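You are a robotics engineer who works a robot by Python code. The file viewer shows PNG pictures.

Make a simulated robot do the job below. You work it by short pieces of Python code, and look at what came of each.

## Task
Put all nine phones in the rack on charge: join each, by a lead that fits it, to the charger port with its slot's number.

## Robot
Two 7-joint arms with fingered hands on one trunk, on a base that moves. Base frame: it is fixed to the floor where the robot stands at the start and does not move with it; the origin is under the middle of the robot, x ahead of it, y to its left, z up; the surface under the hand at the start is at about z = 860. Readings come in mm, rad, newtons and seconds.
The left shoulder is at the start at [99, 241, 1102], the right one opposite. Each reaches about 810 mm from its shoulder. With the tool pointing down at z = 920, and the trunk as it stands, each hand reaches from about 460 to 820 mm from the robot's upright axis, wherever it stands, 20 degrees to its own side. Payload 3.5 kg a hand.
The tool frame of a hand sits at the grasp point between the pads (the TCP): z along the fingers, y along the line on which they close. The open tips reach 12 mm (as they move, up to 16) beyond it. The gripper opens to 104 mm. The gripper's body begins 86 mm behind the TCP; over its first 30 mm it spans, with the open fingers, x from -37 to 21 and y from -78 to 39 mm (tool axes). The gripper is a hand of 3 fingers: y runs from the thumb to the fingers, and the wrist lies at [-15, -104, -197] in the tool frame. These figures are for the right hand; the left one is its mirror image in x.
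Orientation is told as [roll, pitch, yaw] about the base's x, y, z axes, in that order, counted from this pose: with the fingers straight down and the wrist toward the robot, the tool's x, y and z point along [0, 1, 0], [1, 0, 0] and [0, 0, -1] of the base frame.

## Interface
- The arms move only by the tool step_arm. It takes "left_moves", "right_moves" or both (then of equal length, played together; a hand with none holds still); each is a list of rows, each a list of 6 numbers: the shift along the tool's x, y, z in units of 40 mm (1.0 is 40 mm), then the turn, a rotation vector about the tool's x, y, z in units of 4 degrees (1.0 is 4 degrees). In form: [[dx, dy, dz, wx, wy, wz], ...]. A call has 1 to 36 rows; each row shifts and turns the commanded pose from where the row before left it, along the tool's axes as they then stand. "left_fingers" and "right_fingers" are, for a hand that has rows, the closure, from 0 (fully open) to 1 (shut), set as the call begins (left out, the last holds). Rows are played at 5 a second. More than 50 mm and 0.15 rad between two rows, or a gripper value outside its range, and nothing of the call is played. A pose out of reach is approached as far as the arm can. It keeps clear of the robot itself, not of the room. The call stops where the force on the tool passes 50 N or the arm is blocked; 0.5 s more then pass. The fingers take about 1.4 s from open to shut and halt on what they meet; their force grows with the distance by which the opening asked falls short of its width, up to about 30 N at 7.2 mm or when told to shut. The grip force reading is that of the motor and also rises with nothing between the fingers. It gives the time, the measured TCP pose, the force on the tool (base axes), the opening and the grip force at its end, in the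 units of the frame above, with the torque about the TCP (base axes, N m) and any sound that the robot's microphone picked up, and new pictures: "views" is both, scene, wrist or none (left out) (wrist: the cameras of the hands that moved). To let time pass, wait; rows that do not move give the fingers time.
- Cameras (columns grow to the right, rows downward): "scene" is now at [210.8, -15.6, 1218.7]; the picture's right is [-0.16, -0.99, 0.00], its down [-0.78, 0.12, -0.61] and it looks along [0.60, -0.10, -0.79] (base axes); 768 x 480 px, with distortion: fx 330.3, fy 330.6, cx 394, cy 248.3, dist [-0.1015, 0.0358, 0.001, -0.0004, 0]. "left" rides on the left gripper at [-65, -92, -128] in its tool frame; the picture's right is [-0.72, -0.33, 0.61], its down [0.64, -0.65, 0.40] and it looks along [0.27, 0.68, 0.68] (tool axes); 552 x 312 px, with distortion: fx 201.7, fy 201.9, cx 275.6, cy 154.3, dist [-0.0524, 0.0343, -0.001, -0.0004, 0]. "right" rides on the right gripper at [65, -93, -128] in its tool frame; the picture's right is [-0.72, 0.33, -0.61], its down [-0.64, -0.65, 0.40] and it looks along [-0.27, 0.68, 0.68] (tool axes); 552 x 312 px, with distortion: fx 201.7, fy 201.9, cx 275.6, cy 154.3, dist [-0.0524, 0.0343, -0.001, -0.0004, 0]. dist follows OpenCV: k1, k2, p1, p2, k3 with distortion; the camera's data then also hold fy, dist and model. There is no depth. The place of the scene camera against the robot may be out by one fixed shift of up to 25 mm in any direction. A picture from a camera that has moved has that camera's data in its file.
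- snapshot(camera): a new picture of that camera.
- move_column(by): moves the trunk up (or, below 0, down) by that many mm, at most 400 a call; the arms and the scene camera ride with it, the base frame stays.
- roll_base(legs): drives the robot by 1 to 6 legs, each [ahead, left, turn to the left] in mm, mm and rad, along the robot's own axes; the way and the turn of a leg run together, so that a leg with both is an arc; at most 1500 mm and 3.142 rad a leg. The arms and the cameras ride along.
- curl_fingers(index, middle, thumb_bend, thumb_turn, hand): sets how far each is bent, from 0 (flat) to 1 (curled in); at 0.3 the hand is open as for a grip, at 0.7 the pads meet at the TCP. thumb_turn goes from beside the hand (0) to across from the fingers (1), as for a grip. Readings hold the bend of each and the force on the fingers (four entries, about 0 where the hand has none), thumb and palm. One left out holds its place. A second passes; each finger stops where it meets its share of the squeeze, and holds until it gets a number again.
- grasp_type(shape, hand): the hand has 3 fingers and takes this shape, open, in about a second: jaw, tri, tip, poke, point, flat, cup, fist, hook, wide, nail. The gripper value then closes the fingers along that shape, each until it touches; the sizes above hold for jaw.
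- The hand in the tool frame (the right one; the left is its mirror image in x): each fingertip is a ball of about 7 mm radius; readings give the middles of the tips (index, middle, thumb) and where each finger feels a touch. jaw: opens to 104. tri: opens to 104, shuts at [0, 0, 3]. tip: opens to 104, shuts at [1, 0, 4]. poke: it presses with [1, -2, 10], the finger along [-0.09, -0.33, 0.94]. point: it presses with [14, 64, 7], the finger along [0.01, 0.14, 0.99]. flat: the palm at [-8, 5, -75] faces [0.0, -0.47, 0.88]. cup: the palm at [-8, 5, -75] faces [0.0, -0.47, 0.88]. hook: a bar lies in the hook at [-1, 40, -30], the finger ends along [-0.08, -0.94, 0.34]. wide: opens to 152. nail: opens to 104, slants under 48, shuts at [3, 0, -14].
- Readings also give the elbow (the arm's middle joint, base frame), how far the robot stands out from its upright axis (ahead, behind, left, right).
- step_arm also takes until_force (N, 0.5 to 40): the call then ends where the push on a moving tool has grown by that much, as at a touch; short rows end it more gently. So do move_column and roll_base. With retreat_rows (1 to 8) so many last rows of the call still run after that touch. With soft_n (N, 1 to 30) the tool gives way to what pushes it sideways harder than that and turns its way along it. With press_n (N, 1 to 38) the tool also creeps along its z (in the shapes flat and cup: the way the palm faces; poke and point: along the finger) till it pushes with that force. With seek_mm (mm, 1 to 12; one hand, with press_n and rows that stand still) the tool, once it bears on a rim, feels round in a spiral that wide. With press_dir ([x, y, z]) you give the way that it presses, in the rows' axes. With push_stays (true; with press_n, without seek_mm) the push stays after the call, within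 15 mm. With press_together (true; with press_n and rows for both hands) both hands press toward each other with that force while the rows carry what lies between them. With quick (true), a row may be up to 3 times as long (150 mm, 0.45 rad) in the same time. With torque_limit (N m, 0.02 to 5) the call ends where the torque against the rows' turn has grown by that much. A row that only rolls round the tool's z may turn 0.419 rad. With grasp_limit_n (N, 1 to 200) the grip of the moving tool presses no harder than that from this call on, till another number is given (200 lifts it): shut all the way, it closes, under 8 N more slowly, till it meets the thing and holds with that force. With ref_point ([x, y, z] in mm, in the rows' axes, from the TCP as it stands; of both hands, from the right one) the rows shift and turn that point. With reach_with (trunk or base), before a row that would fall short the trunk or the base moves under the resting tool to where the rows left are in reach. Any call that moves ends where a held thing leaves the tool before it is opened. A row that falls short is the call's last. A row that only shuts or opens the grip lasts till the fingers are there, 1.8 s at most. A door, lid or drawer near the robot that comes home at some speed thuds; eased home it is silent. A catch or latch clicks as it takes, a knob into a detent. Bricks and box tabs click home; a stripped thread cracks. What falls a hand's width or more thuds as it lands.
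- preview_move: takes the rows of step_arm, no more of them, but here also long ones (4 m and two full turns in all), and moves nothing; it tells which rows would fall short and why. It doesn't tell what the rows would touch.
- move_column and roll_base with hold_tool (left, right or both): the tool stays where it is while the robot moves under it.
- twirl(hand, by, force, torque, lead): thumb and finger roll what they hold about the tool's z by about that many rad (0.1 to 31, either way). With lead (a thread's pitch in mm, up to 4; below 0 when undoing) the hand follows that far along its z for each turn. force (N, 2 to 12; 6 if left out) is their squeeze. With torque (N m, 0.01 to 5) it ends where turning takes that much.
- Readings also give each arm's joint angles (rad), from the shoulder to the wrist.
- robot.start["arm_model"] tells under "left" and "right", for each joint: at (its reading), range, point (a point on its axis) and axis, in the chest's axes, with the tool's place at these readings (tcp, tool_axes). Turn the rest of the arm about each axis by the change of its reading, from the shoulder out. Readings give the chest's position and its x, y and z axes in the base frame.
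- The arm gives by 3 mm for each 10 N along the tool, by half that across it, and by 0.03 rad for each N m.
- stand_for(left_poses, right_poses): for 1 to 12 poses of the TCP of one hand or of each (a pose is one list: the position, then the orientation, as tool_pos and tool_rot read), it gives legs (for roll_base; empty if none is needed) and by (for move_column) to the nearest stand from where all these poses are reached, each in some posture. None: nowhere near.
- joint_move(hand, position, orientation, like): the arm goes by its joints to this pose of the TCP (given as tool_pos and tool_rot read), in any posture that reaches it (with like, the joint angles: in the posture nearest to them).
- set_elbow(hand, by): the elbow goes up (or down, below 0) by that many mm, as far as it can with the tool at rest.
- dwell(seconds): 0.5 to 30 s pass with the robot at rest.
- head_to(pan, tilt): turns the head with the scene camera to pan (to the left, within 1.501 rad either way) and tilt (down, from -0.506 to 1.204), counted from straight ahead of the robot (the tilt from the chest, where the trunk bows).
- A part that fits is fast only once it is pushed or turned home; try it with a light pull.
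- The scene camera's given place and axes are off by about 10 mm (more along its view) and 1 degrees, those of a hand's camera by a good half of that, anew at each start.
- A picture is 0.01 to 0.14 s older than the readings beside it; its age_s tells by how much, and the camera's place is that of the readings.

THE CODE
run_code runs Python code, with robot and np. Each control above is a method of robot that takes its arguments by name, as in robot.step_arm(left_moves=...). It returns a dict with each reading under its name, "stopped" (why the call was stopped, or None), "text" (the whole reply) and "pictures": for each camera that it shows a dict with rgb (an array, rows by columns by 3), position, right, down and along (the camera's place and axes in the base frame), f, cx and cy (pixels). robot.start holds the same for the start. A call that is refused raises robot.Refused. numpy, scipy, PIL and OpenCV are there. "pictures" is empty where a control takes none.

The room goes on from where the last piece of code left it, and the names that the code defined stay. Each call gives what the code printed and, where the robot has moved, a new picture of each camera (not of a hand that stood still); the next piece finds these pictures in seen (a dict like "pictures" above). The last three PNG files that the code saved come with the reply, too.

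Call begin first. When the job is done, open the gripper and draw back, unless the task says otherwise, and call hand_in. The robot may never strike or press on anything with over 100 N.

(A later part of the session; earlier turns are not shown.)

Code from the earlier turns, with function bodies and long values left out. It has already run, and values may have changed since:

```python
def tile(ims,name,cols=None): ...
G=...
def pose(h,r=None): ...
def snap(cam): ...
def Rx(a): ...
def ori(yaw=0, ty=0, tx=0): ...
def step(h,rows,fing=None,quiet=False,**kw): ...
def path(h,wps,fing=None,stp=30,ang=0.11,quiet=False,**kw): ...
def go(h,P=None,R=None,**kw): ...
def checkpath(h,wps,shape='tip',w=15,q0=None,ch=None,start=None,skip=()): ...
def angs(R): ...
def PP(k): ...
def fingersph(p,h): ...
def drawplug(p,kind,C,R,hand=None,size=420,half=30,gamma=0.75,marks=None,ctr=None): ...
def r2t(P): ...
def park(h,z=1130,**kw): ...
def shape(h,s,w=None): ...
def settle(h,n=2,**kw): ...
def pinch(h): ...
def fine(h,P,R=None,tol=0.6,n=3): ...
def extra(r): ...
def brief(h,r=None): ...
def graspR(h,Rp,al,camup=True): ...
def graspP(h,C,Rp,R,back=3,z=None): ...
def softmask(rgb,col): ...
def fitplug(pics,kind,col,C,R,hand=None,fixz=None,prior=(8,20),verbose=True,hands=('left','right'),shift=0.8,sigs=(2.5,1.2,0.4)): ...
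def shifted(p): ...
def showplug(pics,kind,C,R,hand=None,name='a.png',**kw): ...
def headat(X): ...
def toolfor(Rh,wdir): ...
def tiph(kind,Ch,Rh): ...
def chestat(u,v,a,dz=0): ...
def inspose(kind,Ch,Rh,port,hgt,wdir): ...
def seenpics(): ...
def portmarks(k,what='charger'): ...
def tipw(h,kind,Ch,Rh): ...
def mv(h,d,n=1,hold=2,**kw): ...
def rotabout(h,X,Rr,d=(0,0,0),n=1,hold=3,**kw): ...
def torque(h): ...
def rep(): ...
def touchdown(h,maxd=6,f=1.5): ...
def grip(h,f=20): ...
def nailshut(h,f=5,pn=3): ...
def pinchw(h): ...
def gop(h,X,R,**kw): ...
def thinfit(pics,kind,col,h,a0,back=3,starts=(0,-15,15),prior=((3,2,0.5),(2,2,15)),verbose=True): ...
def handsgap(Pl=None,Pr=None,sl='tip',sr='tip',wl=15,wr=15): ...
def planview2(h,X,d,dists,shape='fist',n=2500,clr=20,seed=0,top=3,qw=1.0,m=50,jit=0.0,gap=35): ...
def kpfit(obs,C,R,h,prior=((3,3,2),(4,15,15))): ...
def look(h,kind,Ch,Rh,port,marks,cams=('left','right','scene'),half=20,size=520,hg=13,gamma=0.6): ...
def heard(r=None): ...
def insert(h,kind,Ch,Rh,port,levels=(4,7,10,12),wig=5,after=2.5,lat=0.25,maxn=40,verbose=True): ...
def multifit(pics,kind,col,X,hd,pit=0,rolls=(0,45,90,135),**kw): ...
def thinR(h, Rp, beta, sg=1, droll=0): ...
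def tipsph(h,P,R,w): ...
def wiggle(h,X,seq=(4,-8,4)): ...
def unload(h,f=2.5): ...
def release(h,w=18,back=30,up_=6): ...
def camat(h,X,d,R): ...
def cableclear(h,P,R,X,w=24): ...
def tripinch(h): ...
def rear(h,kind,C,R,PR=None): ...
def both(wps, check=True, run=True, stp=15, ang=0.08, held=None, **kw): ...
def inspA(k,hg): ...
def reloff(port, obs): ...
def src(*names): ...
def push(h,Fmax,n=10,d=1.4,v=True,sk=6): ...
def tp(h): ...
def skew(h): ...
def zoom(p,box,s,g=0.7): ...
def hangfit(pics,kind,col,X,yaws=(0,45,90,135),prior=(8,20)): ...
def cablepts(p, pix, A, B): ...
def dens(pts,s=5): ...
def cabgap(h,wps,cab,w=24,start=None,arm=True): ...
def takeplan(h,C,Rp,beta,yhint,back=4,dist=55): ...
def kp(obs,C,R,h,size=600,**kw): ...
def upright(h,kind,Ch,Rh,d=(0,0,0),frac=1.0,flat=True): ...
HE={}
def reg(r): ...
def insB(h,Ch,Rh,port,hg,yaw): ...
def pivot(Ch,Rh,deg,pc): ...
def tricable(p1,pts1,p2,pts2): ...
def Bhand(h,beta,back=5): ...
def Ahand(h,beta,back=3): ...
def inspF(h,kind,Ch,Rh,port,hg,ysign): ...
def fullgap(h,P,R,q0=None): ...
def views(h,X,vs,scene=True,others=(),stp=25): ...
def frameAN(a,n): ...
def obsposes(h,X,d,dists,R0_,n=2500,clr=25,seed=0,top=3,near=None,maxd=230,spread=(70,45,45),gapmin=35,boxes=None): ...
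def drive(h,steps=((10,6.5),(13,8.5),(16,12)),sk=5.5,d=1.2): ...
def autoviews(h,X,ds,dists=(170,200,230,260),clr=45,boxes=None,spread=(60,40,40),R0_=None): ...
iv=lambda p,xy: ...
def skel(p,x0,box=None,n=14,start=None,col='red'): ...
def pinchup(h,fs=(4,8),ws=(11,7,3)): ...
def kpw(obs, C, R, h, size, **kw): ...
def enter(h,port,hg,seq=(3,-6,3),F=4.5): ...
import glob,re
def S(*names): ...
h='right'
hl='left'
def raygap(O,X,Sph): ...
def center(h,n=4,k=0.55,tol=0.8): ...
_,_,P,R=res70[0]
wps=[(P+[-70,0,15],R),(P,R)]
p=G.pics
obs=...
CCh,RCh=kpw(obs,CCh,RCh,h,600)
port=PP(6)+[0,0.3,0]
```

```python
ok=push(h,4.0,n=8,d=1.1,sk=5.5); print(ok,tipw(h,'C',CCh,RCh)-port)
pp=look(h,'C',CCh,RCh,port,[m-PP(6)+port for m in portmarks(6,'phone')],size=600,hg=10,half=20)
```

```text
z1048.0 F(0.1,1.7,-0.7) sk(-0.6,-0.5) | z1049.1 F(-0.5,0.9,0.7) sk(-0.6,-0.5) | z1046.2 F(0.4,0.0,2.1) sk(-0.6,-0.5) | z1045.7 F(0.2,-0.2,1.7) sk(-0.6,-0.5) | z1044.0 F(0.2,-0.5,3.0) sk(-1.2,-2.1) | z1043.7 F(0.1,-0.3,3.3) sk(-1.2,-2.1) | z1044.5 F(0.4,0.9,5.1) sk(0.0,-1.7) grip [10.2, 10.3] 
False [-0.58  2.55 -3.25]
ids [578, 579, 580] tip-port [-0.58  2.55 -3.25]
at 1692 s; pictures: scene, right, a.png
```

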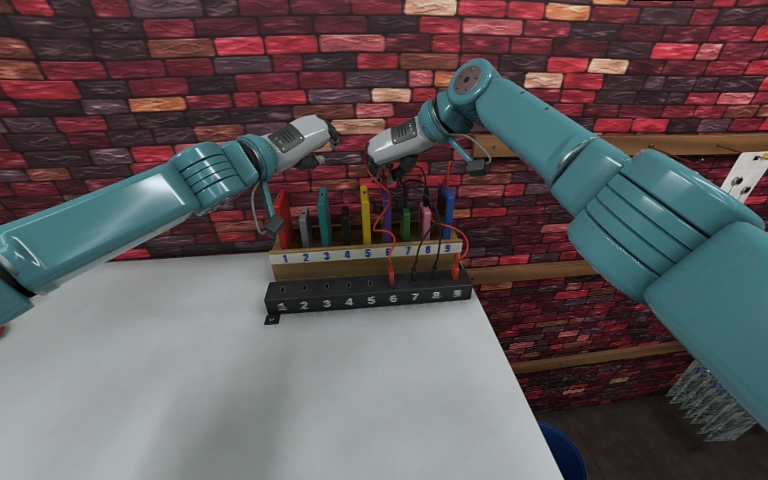

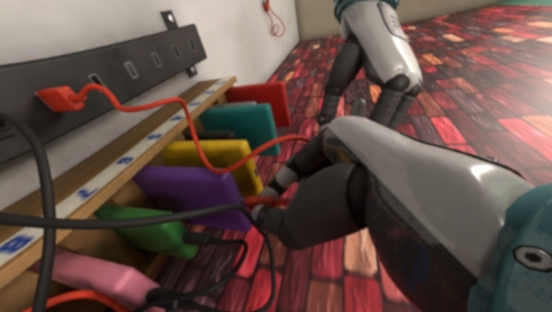

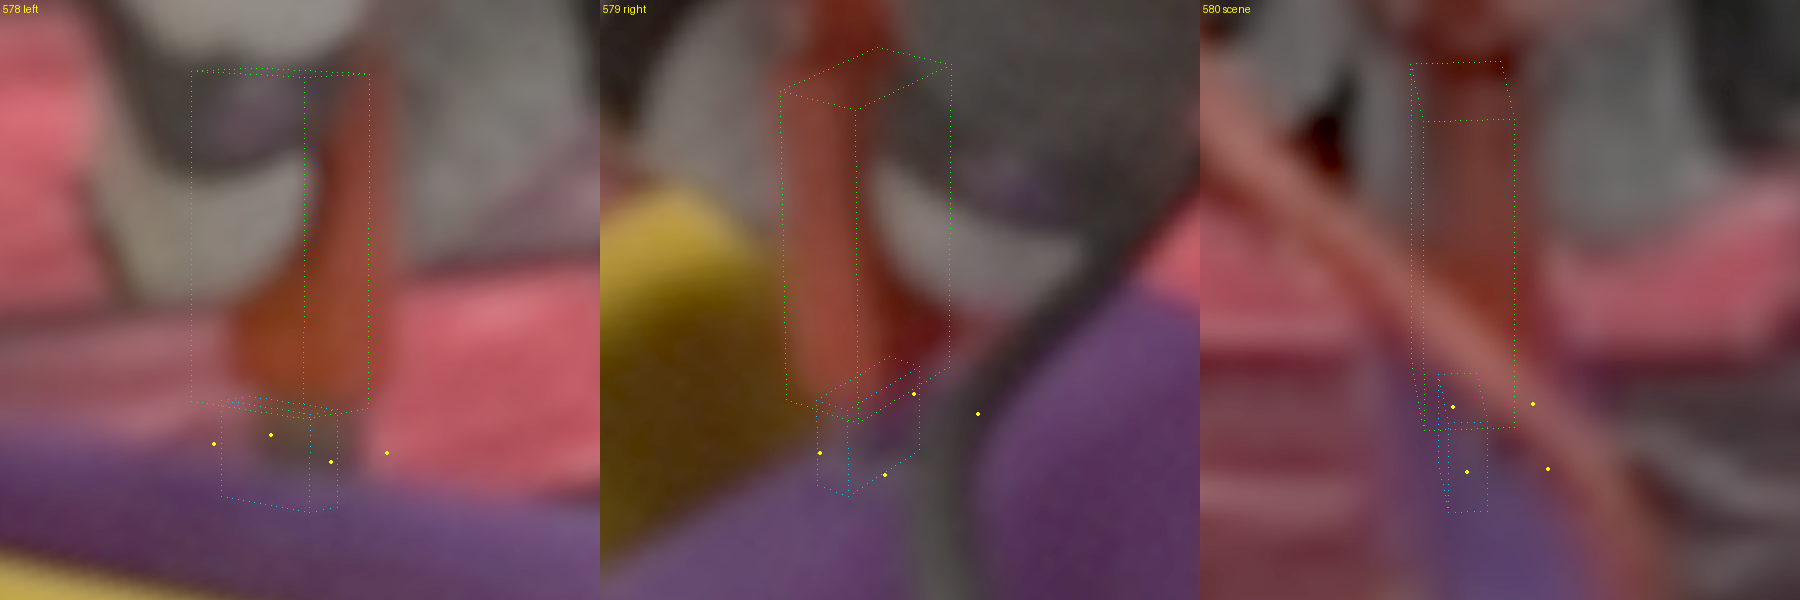

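```python
mv(h,(0.6,-1.8,0),hold=3); print(brief(h),tipw(h,'C',CCh,RCh)-port,heard(),G.r['right_joint angles'])
ok=heard() or wiggle(h,port,seq=(3,-6,3)); print(tipw(h,'C',CCh,RCh)-port)
pp=look(h,'C',CCh,RCh,port,[m-PP(6)+port for m in portmarks(6,'phone')],size=600,hg=10,half=20); tp(h)
```

```text
t1692 r P[ 806.4 -336.  1044.3] F[0.3 1.3 3.7] w7.5 ff(10.7, 0.0, 10.0) [ 1.5  -0.47 -3.44] [] [1.873, 0.033, -1.072, 0.318, 1.754, -1.1, -1.63]
w+3 z1044.1 F(0.4,0.6,5.0) | w-6 z1044.2 F(0.0,0.7,3.4) | w+3 z1043.2 F(0.5,1.3,4.0)
[ 0.2   0.44 -4.54]
ids [581, 582, 583] tip-port [ 0.2   0.44 -4.54]
right tip [0.69, 1.0, 0.67, 1.0] [[0.2, 8.9, 4.1], [-8.2, -1.9, -58.4], [0.6, -8.0, 0.9]] 7.2 [10.4, 10.0] [[1.0, 4.0, 2.5], None, [-0.5, -1.7, 2.2]]
at 1696 s; pictures: scene, a.png
```

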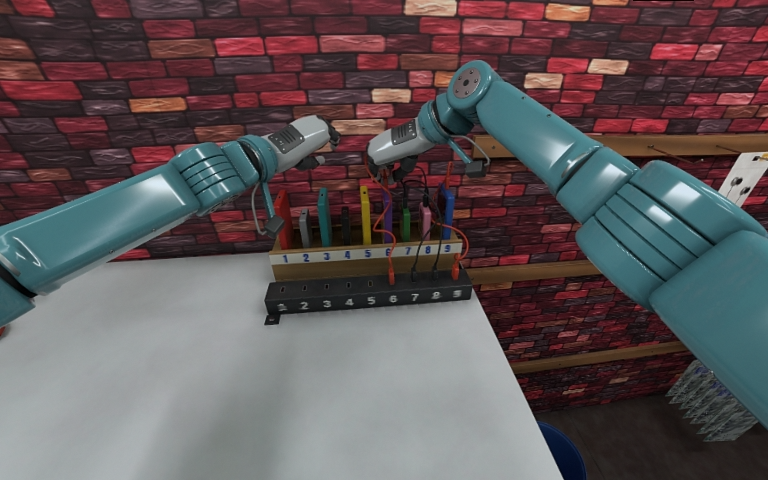

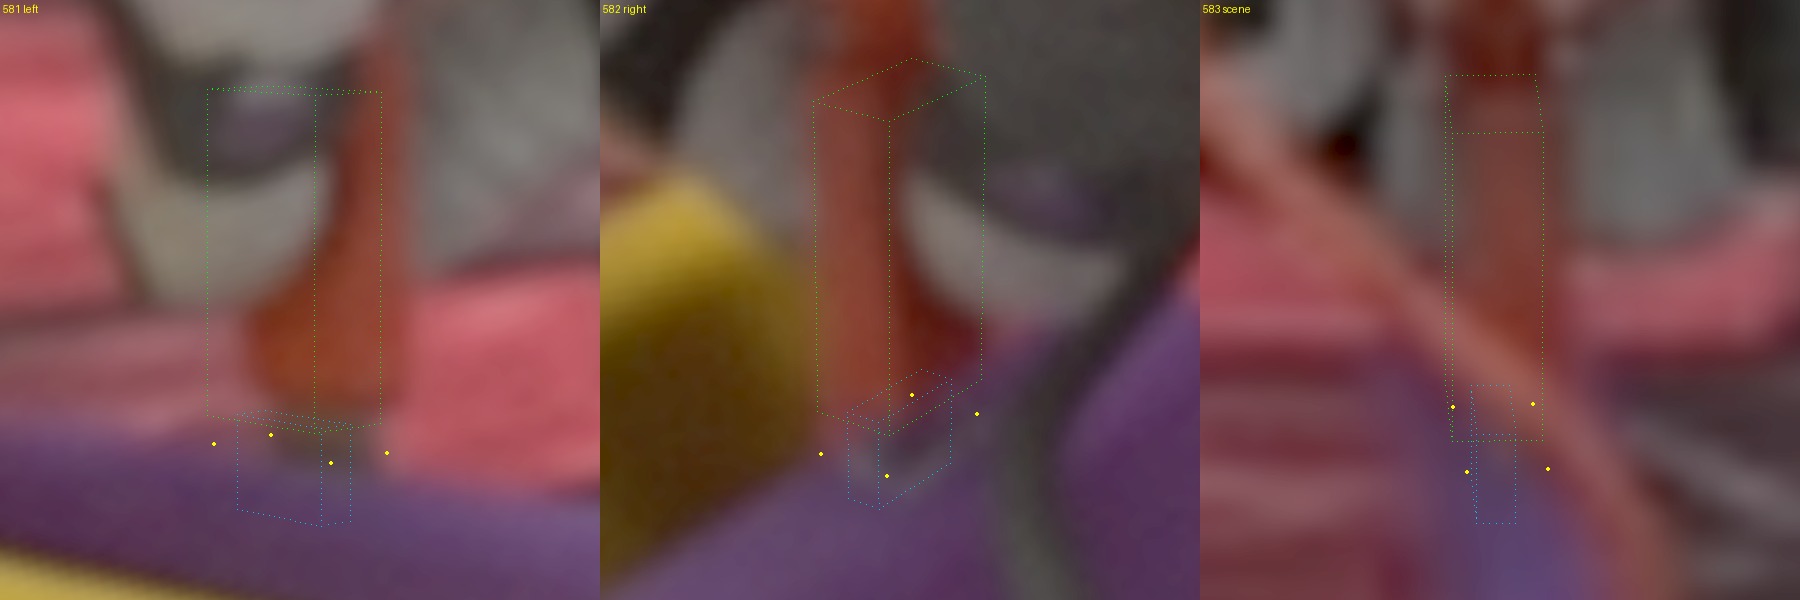

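```python
ok=drive(h); print(ok,tipw(h,'C',CCh,RCh)-port); tp(h)
if not ok: ok=center(h,n=3)
pp=look(h,'C',CCh,RCh,port,[m-PP(6)+port for m in portmarks(6,'phone')],size=600,hg=10,half=20)
```

```text
z1042.5 F(0.4,0.0,4.7) sk(-1.1,-2.2) | z1041.5 F(0.5,0.9,7.1) sk(-2.2,-1.9) grip [8.6, 8.6] 
z1041.3 F(0.3,1.9,7.4) sk(-2.3,-3.0) | z1041.0 F(-0.2,0.9,9.6) sk(-2.4,-3.2) grip [12.3, 12.7] 
z1041.0 F(0.0,0.9,8.8) sk(-3.5,-3.1) | z1040.4 F(0.0,1.8,10.7) sk(-4.5,-2.1) | z1039.6 F(-0.3,0.4,11.1) sk(-5.5,-2.5) | z1038.9 F(-1.7,0.9,12.2) sk(-5.5,-2.5) grip [14.2, 16.1] 
False [ 0.21  0.48 -8.83]
right tip [0.67, 1.0, 0.68, 1.0] [[1.2, 10.2, 3.1], [-8.2, -1.9, -58.4], [-4.3, -5.5, 0.6]] 4.8 [14.2, 16.1] [[0.0, 5.4, 3.1], None, [-3.1, -1.0, 2.0]]
c [-0.9  0.5] [ 804.3 -334.3 1039. ] [-0.1  0.5 11.5] sk -5.5 
ids [584, 585, 586] tip-port [-0.38  1.29 -8.74]
at 1706 s; pictures: scene, right, a.png
```

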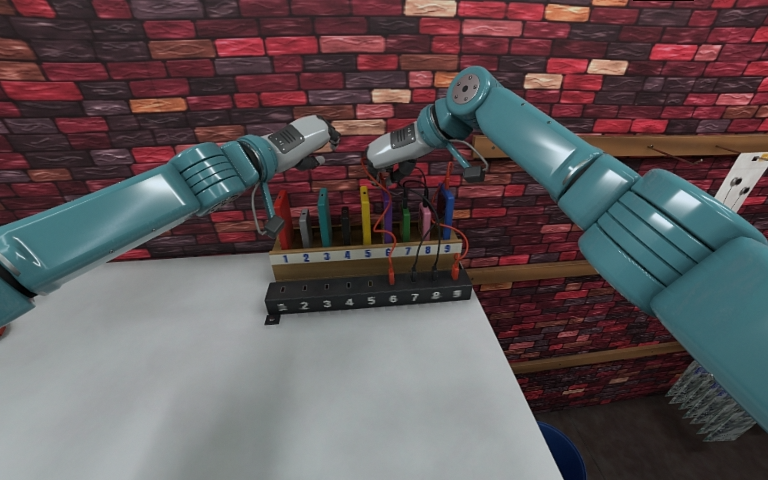

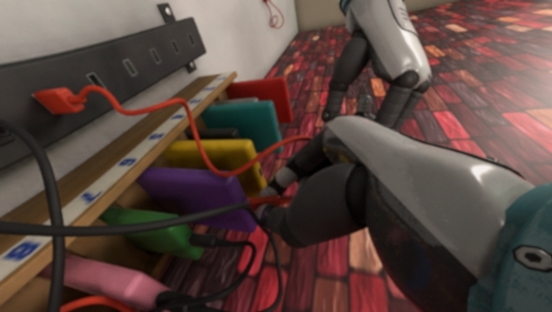

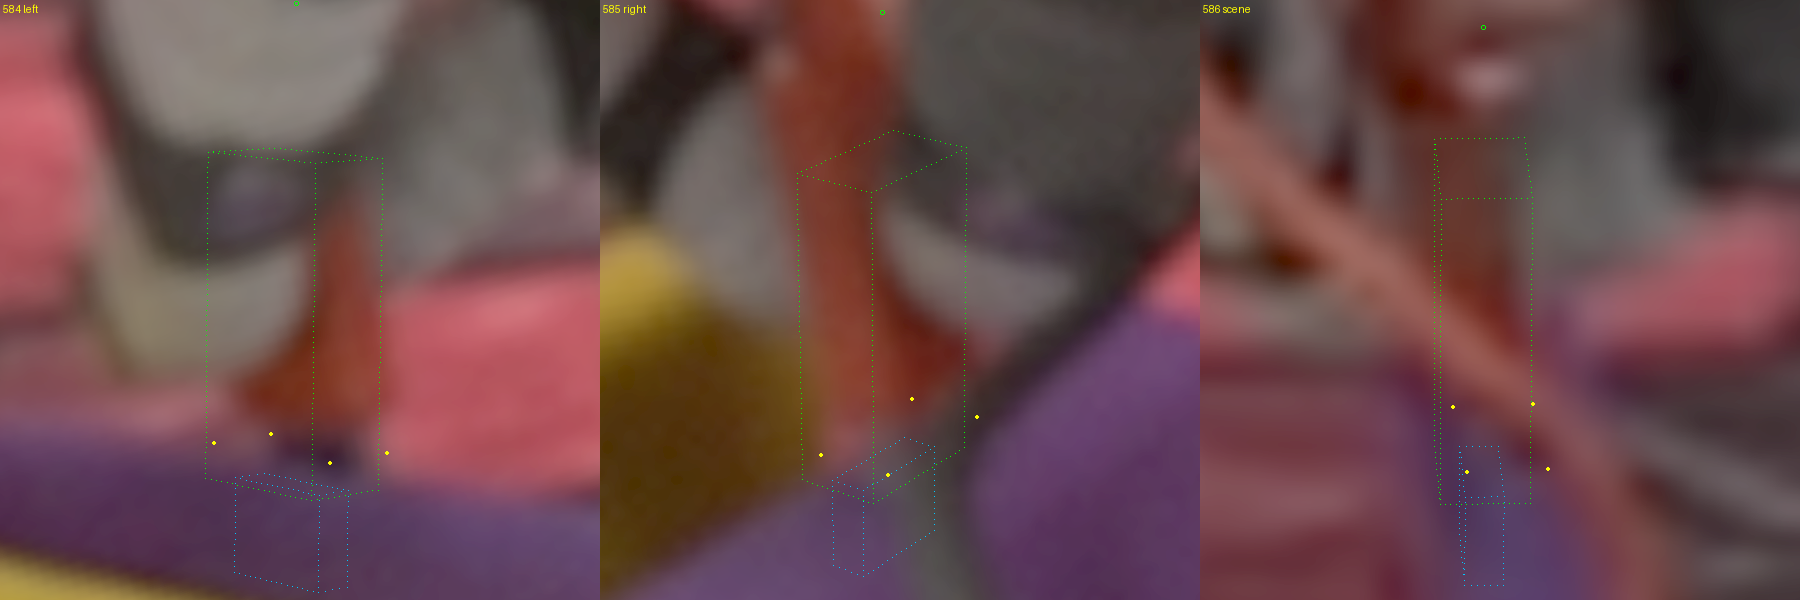

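```python
for i in range(3):
    mv(h,(0,-1.4,0.3),hold=3); hd=heard(); print(brief(h),'sk %.1f'%skew(h),hd)
    if hd: break
pp=look(h,'C',CCh,RCh,port,[m-PP(6)+port for m in portmarks(6,'phone')],size=600,hg=10,half=20); tp(h)
```

```text
t1707 r P[ 803.2 -334.5 1040.6] F[ 0.7  2.4 10.4] w4.8 ff(14.6, 0.0, 15.4) sk -5.5 []
t1708 r P[ 804.1 -335.5 1039.3] F[ 1.2  2.8 10.7] w4.7 ff(14.9, 0.0, 14.8) sk -5.5 []
t1708 r P[ 803.  -336.4 1038.7] F[ 0.9  4.1 11.2] w4.6 ff(15.5, 0.0, 14.4) sk -5.5 []
ids [587, 588, 589] tip-port [-1.73 -0.76 -9.03]
right tip [0.66, 1.0, 0.69, 1.0] [[1.2, 10.2, 3.1], [-8.2, -1.9, -58.4], [-4.3, -5.5, 0.6]] 4.6 [15.5, 14.4] [[0.2, 5.9, 2.6], None, [-3.0, -0.2, 2.6]]
at 1708 s; pictures: scene, a.png
```

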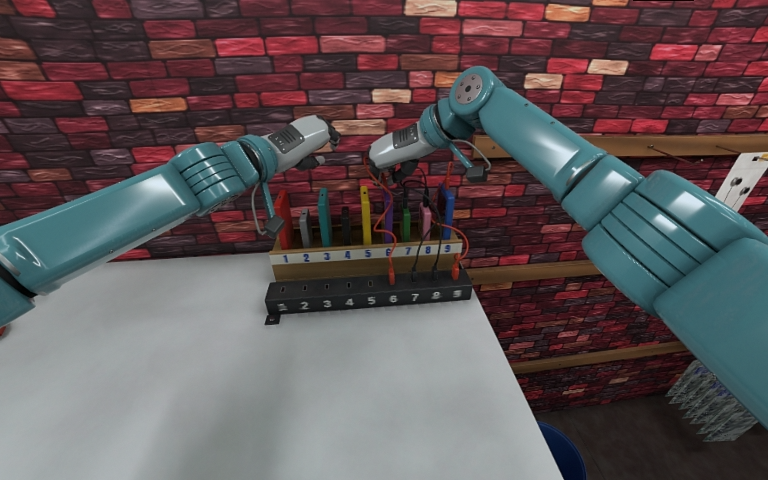

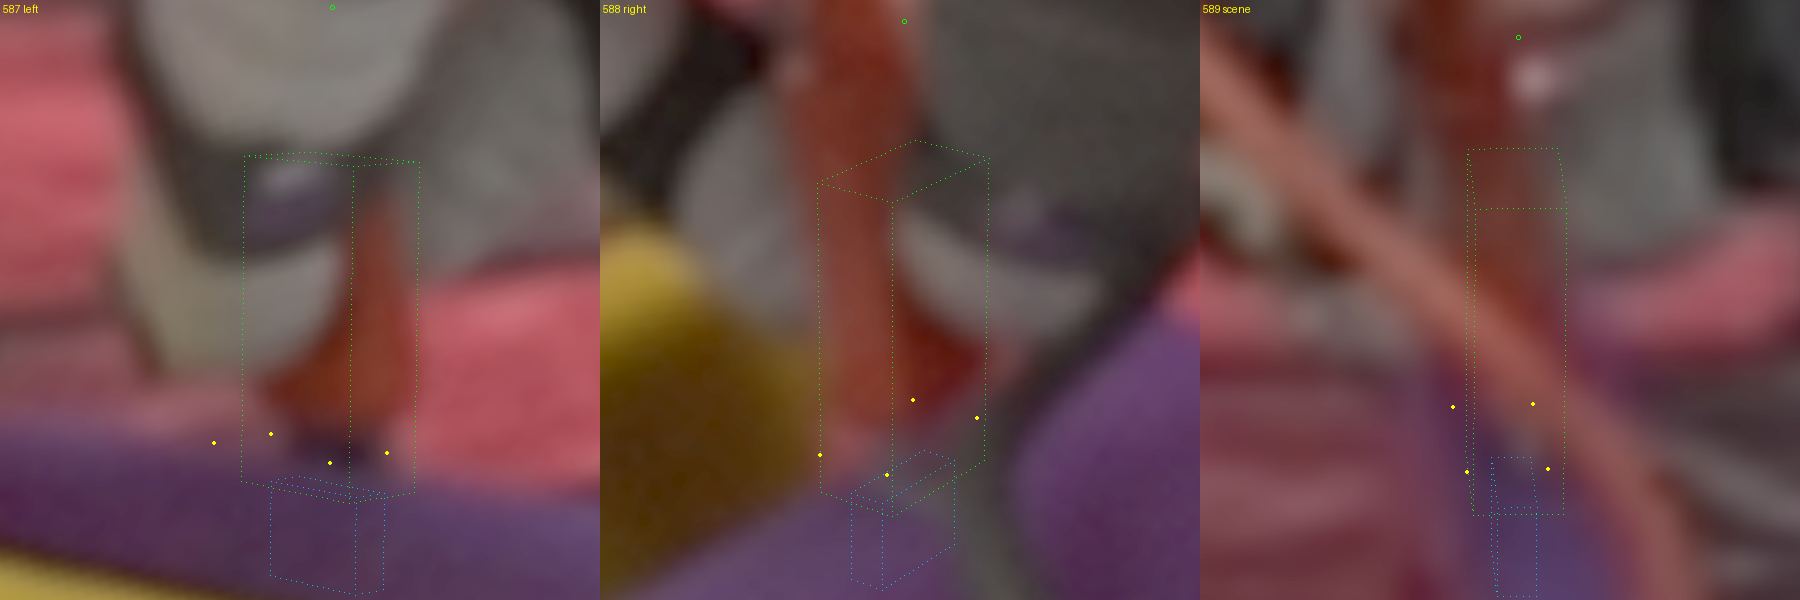

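```python
mv(h,(0.5,1.8,0.5),hold=3); print(brief(h))
X=port+[0,-0.5,-2]
P,R=pose(h); print(checkpath(h,[(X+Rx(12)@(P-X),Rx(12)@R)]))
for i in range(4):
    rotabout(h,X,Rx(3),n=2); hd=heard(); print(brief(h),'sk %.1f'%skew(h),hd)
    if hd: break
pp=look(h,'C',CCh,RCh,port,[m-PP(6)+port for m in portmarks(6,'phone')],size=600,hg=10,half=20); tp(h)
```

```text
t1709 r P[ 803.1 -336.2 1039. ] F[-1.6  0.4 10.2] w4.6 ff(14.7, 0.0, 15.8)
{'hand': (7.4, 'phones', 36), 'arm': (117.8, 'phones', 13), 'err': np.float64(0.0), 'jump': np.float64(0.08), 'q': array([ 1.7 ,  0.2 , -0.92,  0.65,  1.73, -0.99, -1.49])}
t1710 r P[ 804.  -337.  1038.3] F[-0.1  0.9  9.7] w4.6 ff(15.0, 0.0, 15.2) sk -5.5 []
t1712 r P[ 805.3 -338.3 1039.4] F[ 0.7  0.8 10.2] w4.6 ff(15.0, 0.0, 15.0) sk -5.5 []
t1713 r P[ 805.3 -337.8 1037.5] F[-0.5  1.4  9.2] w4.6 ff(15.1, 0.1, 14.7) sk -5.5 []
t1714 r P[ 804.  -340.2 1039. ] F[-0.3  0.7  9. ] w4.6 ff(14.9, 0.0, 14.5) sk -5.5 []
ids [590, 591, 592] tip-port [-0.84  0.29 -7.82]
right tip [0.66, 1.0, 0.69, 1.0] [[1.2, 10.2, 3.1], [-8.2, -1.9, -58.4], [-4.3, -5.5, 0.6]] 4.6 [14.9, 14.5] [[-0.2, 6.5, 2.4], None, [-3.2, -0.3, 2.0]]
at 1714 s; pictures: scene, right, a.png
```

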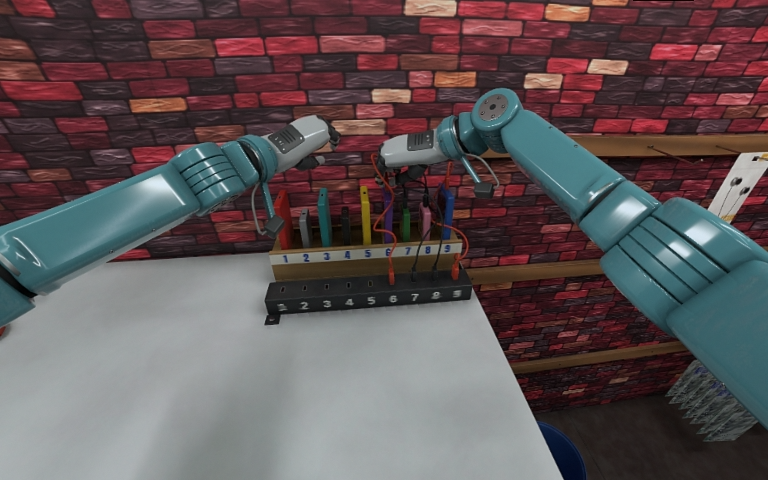

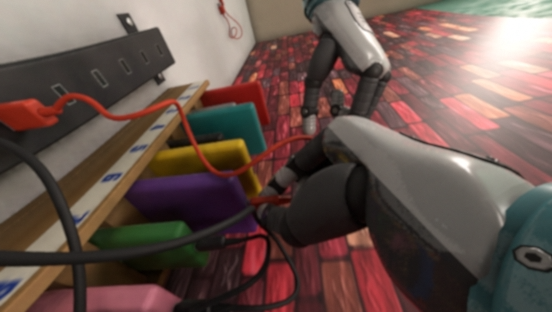

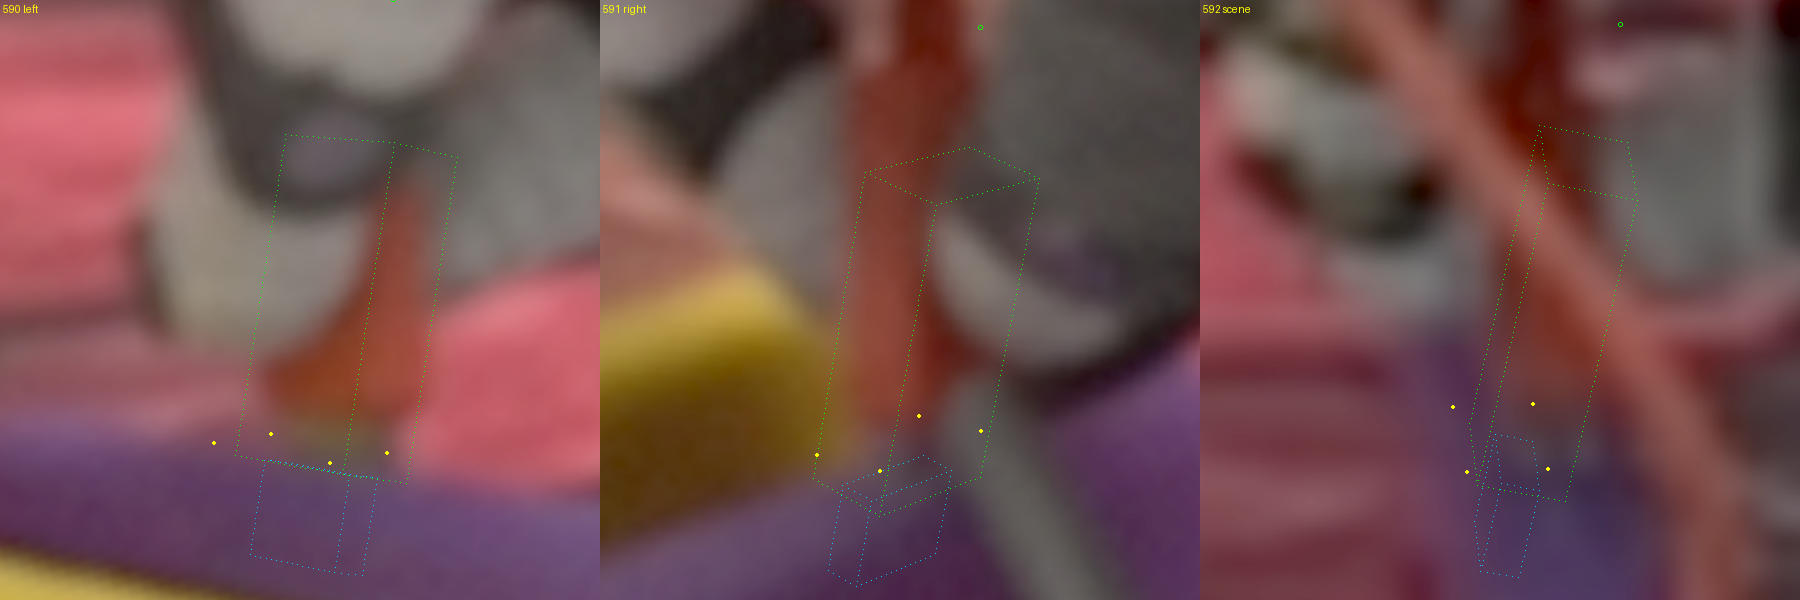

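```python
ok=push(h,13,n=6,d=1.1,sk=7.5)
if not ok: ok=wiggle(h,X,seq=(3,-6,3))
pp=look(h,'C',CCh,RCh,port,[m-PP(6)+port for m in portmarks(6,'phone')],size=600,hg=10,half=20); tp(h)
```

```text
z1038.6 F(1.0,0.4,10.5) sk(-5.5,-2.5) | z1038.6 F(0.5,0.9,11.0) sk(-5.5,-2.5) | z1037.0 F(0.2,1.0,12.0) sk(-5.5,-2.5) | z1034.9 F(-0.4,-0.5,9.9) sk(-5.5,-2.5)['heard: snap'] grip [15.1, 14.7] 
ids [593, 594, 595] tip-port [ -0.35   0.6  -11.93]
right tip [0.66, 1.0, 0.69, 1.0] [[1.2, 10.2, 3.1], [-8.2, -1.9, -58.4], [-4.3, -5.5, 0.6]] 4.6 [15.1, 14.7] [[0.0, 5.7, 2.6], None, [-2.7, -0.2, 1.6]]
at 1717 s; pictures: scene, right, a.png
```

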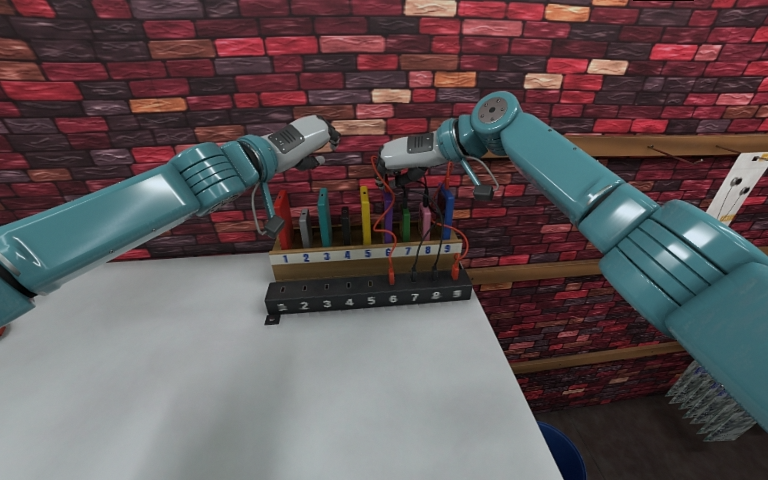

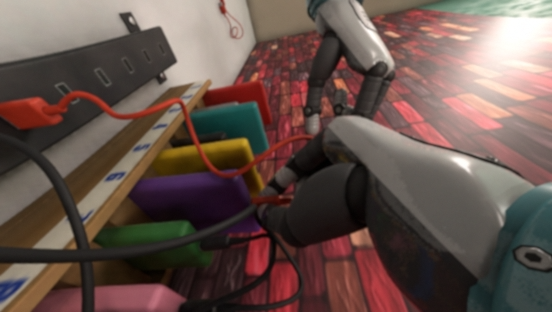

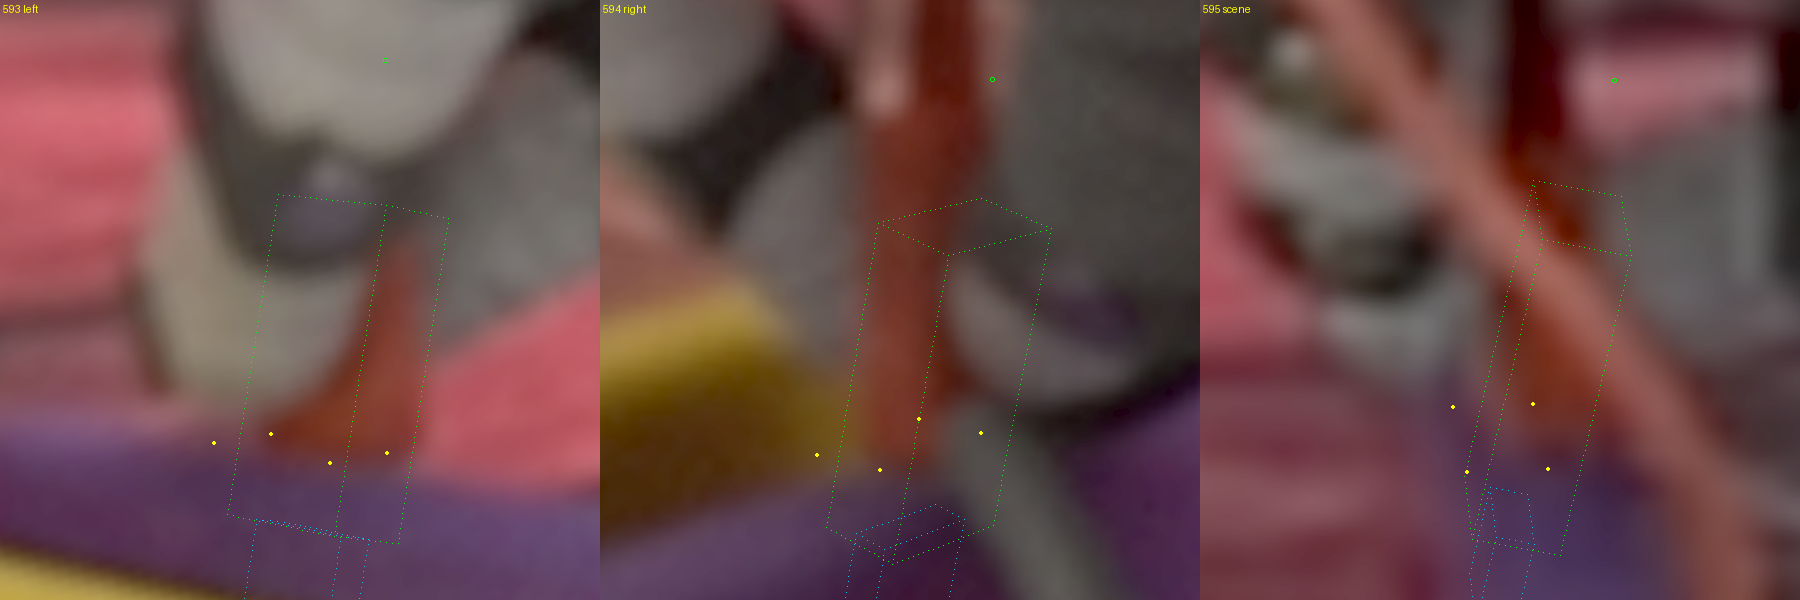

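```python
unload(h); step(h,[[0]*6]*2,fing=1-17/103.,quiet=True); settle(h,2)
pp=[snap('scene'),snap('left'),snap('right')]
tile([zoom(pp[0],(340,115,480,290),4.2),zoom(pp[1],(230,0,480,170),3.6)],'a.png')
print(brief(h),angs(pose(h)[1]),pose(h)[1].T.round(2))
```

```text
unloaded [-0.46  1.64  2.3 ]
t1721 r P[ 805.5 -340.5 1034.5] F[1.  0.7 0. ] w17.2 ff(0.1, 0.0, 0.0) [ 77.9  -34.89 -20.19] [[-0.8   0.17 -0.57]
 [ 0.    0.96  0.28]
 [ 0.6   0.22 -0.77]]
at 1721 s; pictures: scene, right, a.png
```

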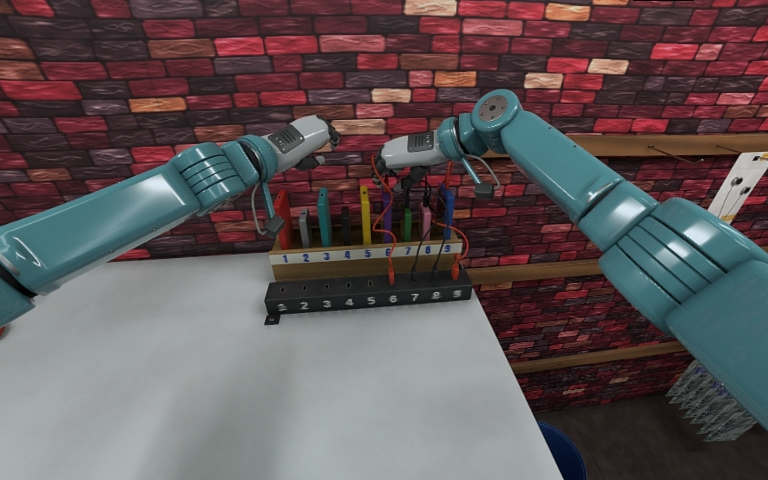

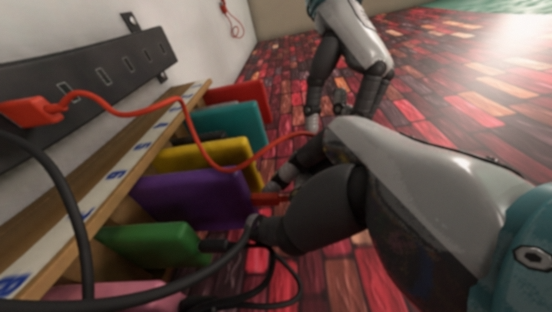

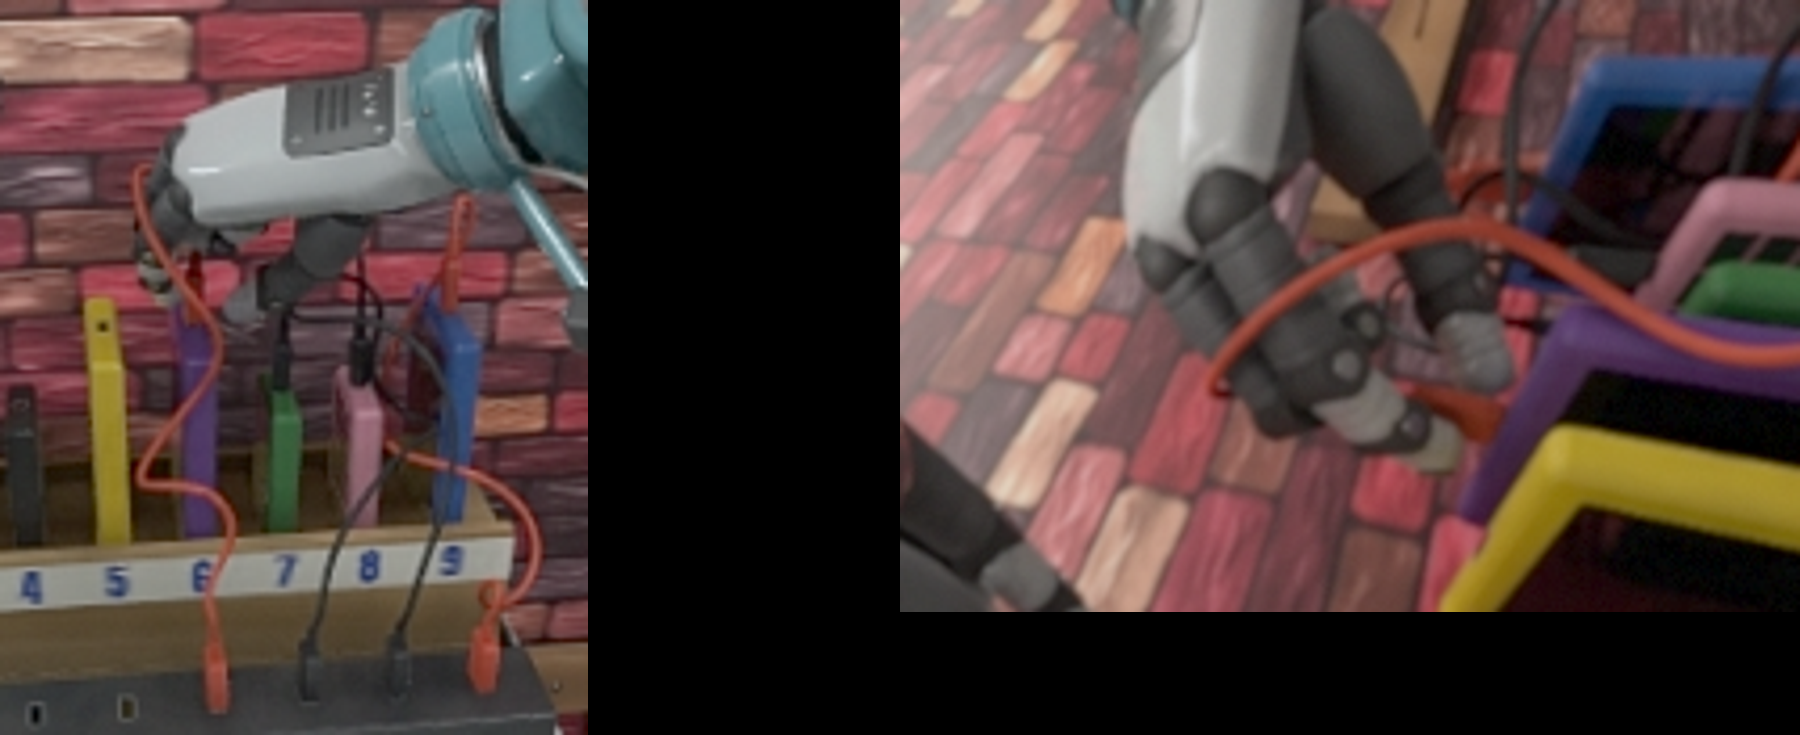

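```python
go(h,pose(h)[0]+[-16,-2,22],stp=5,until_force=2.5); pa=[snap('scene'),snap('left')]
go(h,pose(h)[0]+[-16,-5,22],stp=5,until_force=2.5); pb=[snap('scene'),snap('left')]
tile([zoom(pa[0],(340,95,480,270),3.4),zoom(pa[1],(200,0,450,170),3.4),zoom(pb[0],(340,95,480,270),3.4),zoom(pb[1],(200,0,450,170),3.4)],'a.png',2)
```

```text
t1723 r P[ 791.1 -345.1 1057.3] F[-0.4 -0.1 -1. ] w16.9 ff(0.1, 0.0, 0.0) err 3.1 mm 0.2 deg
t1724 r P[ 774.2 -348.2 1079.3] F[0.5 0.  0.2] w16.8 ff(0.1, 0.0, 0.0) err 2.0 mm 0.1 deg
at 1725 s; pictures: scene, right, a.png
```

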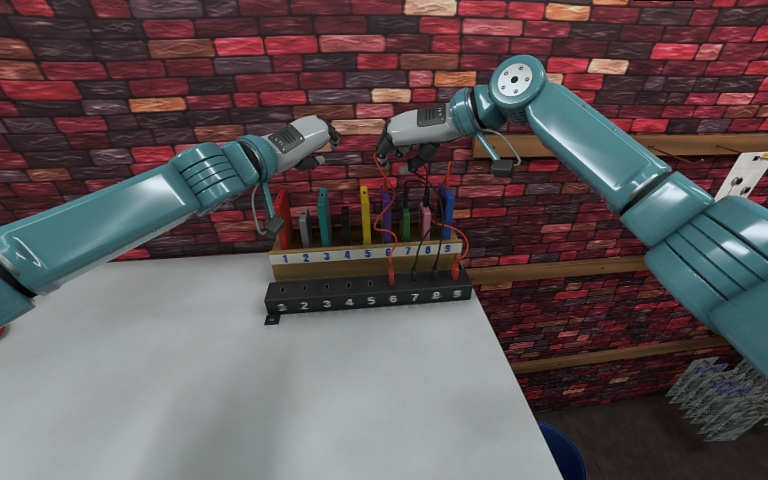

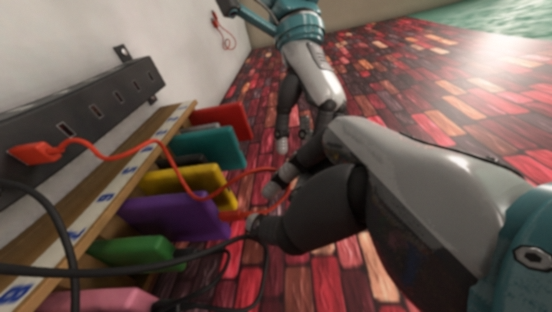

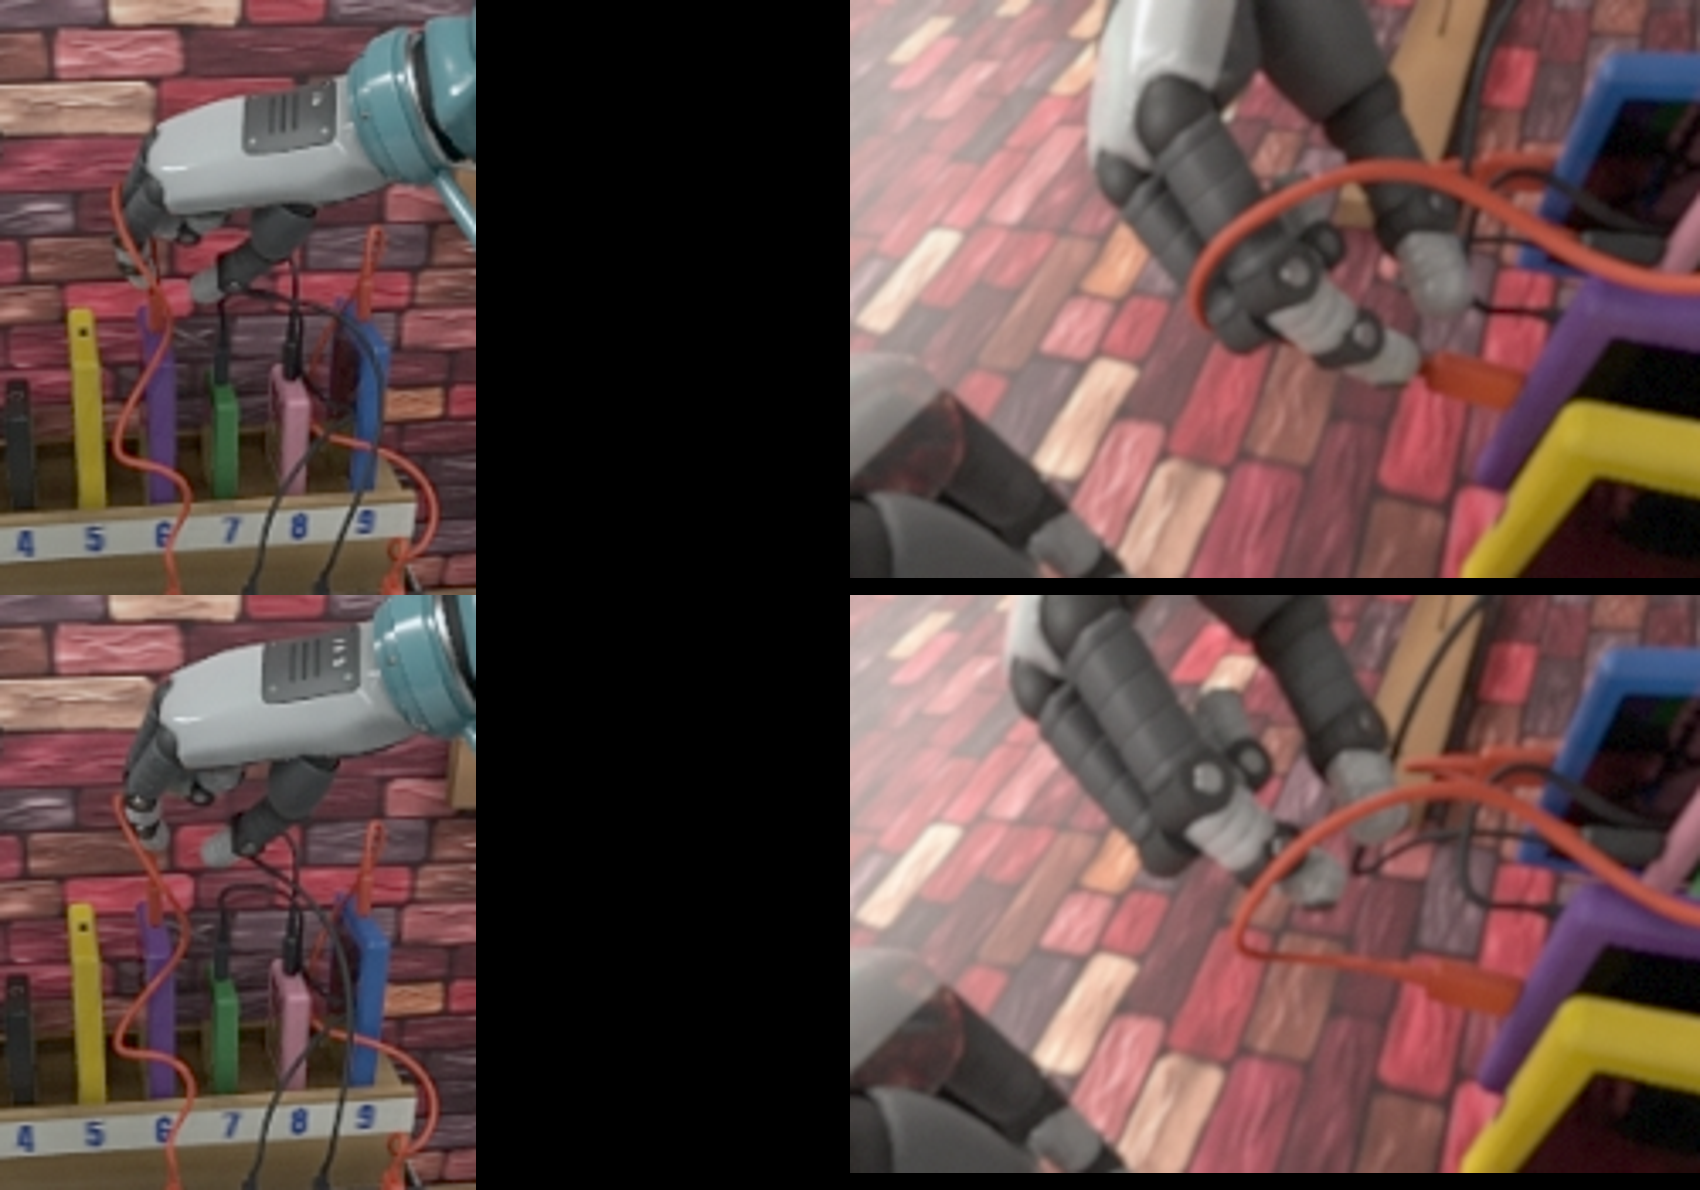

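```python
go(h,pose(h)[0]+[-12,-15,45],stp=6,until_force=2.5)
go(h,(700,-450,1160),ori(55,-25,-5),stp=15,until_force=3.5)
pb=[snap('scene'),snap('left'),snap('right')]
tile([zoom(pb[0],(340,125,480,300),4),zoom(pb[1],(280,0,552,175),4)],'a.png',2)
```

```text
t1727 r P[ 761.2 -364.  1123.2] F[ 0.9  0.6 -0.1] w16.8 ff(0.0, 0.0, 0.0) err 1.7 mm 0.0 deg
t1732 r P[ 698.2 -450.7 1158.3] F[-1.  -0.4 -0.2] w16.8 ff(0.0, 0.1, 0.0) err 2.5 mm 0.5 deg
at 1732 s; pictures: scene, right
```

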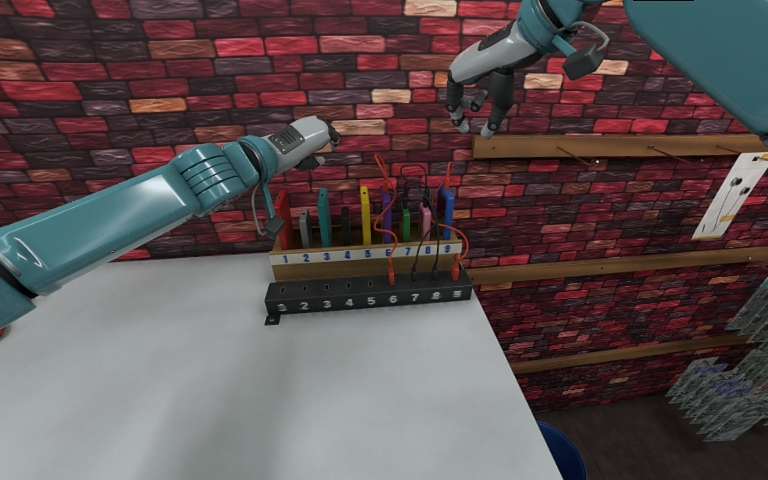

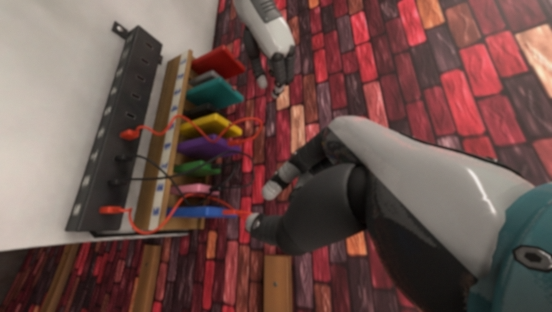

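```python
tile([zoom(pb[0],(340,125,480,300),4),zoom(pb[1],(280,0,552,175),4)],'b.png',2)
import os; print(os.getcwd(), [ (f,os.path.getmtime(f)) for f in glob.glob('?.png')])
```

```text
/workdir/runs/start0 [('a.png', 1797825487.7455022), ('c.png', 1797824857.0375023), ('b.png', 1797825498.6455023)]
at 1732 s; pictures: none, as the robot has not moved
```

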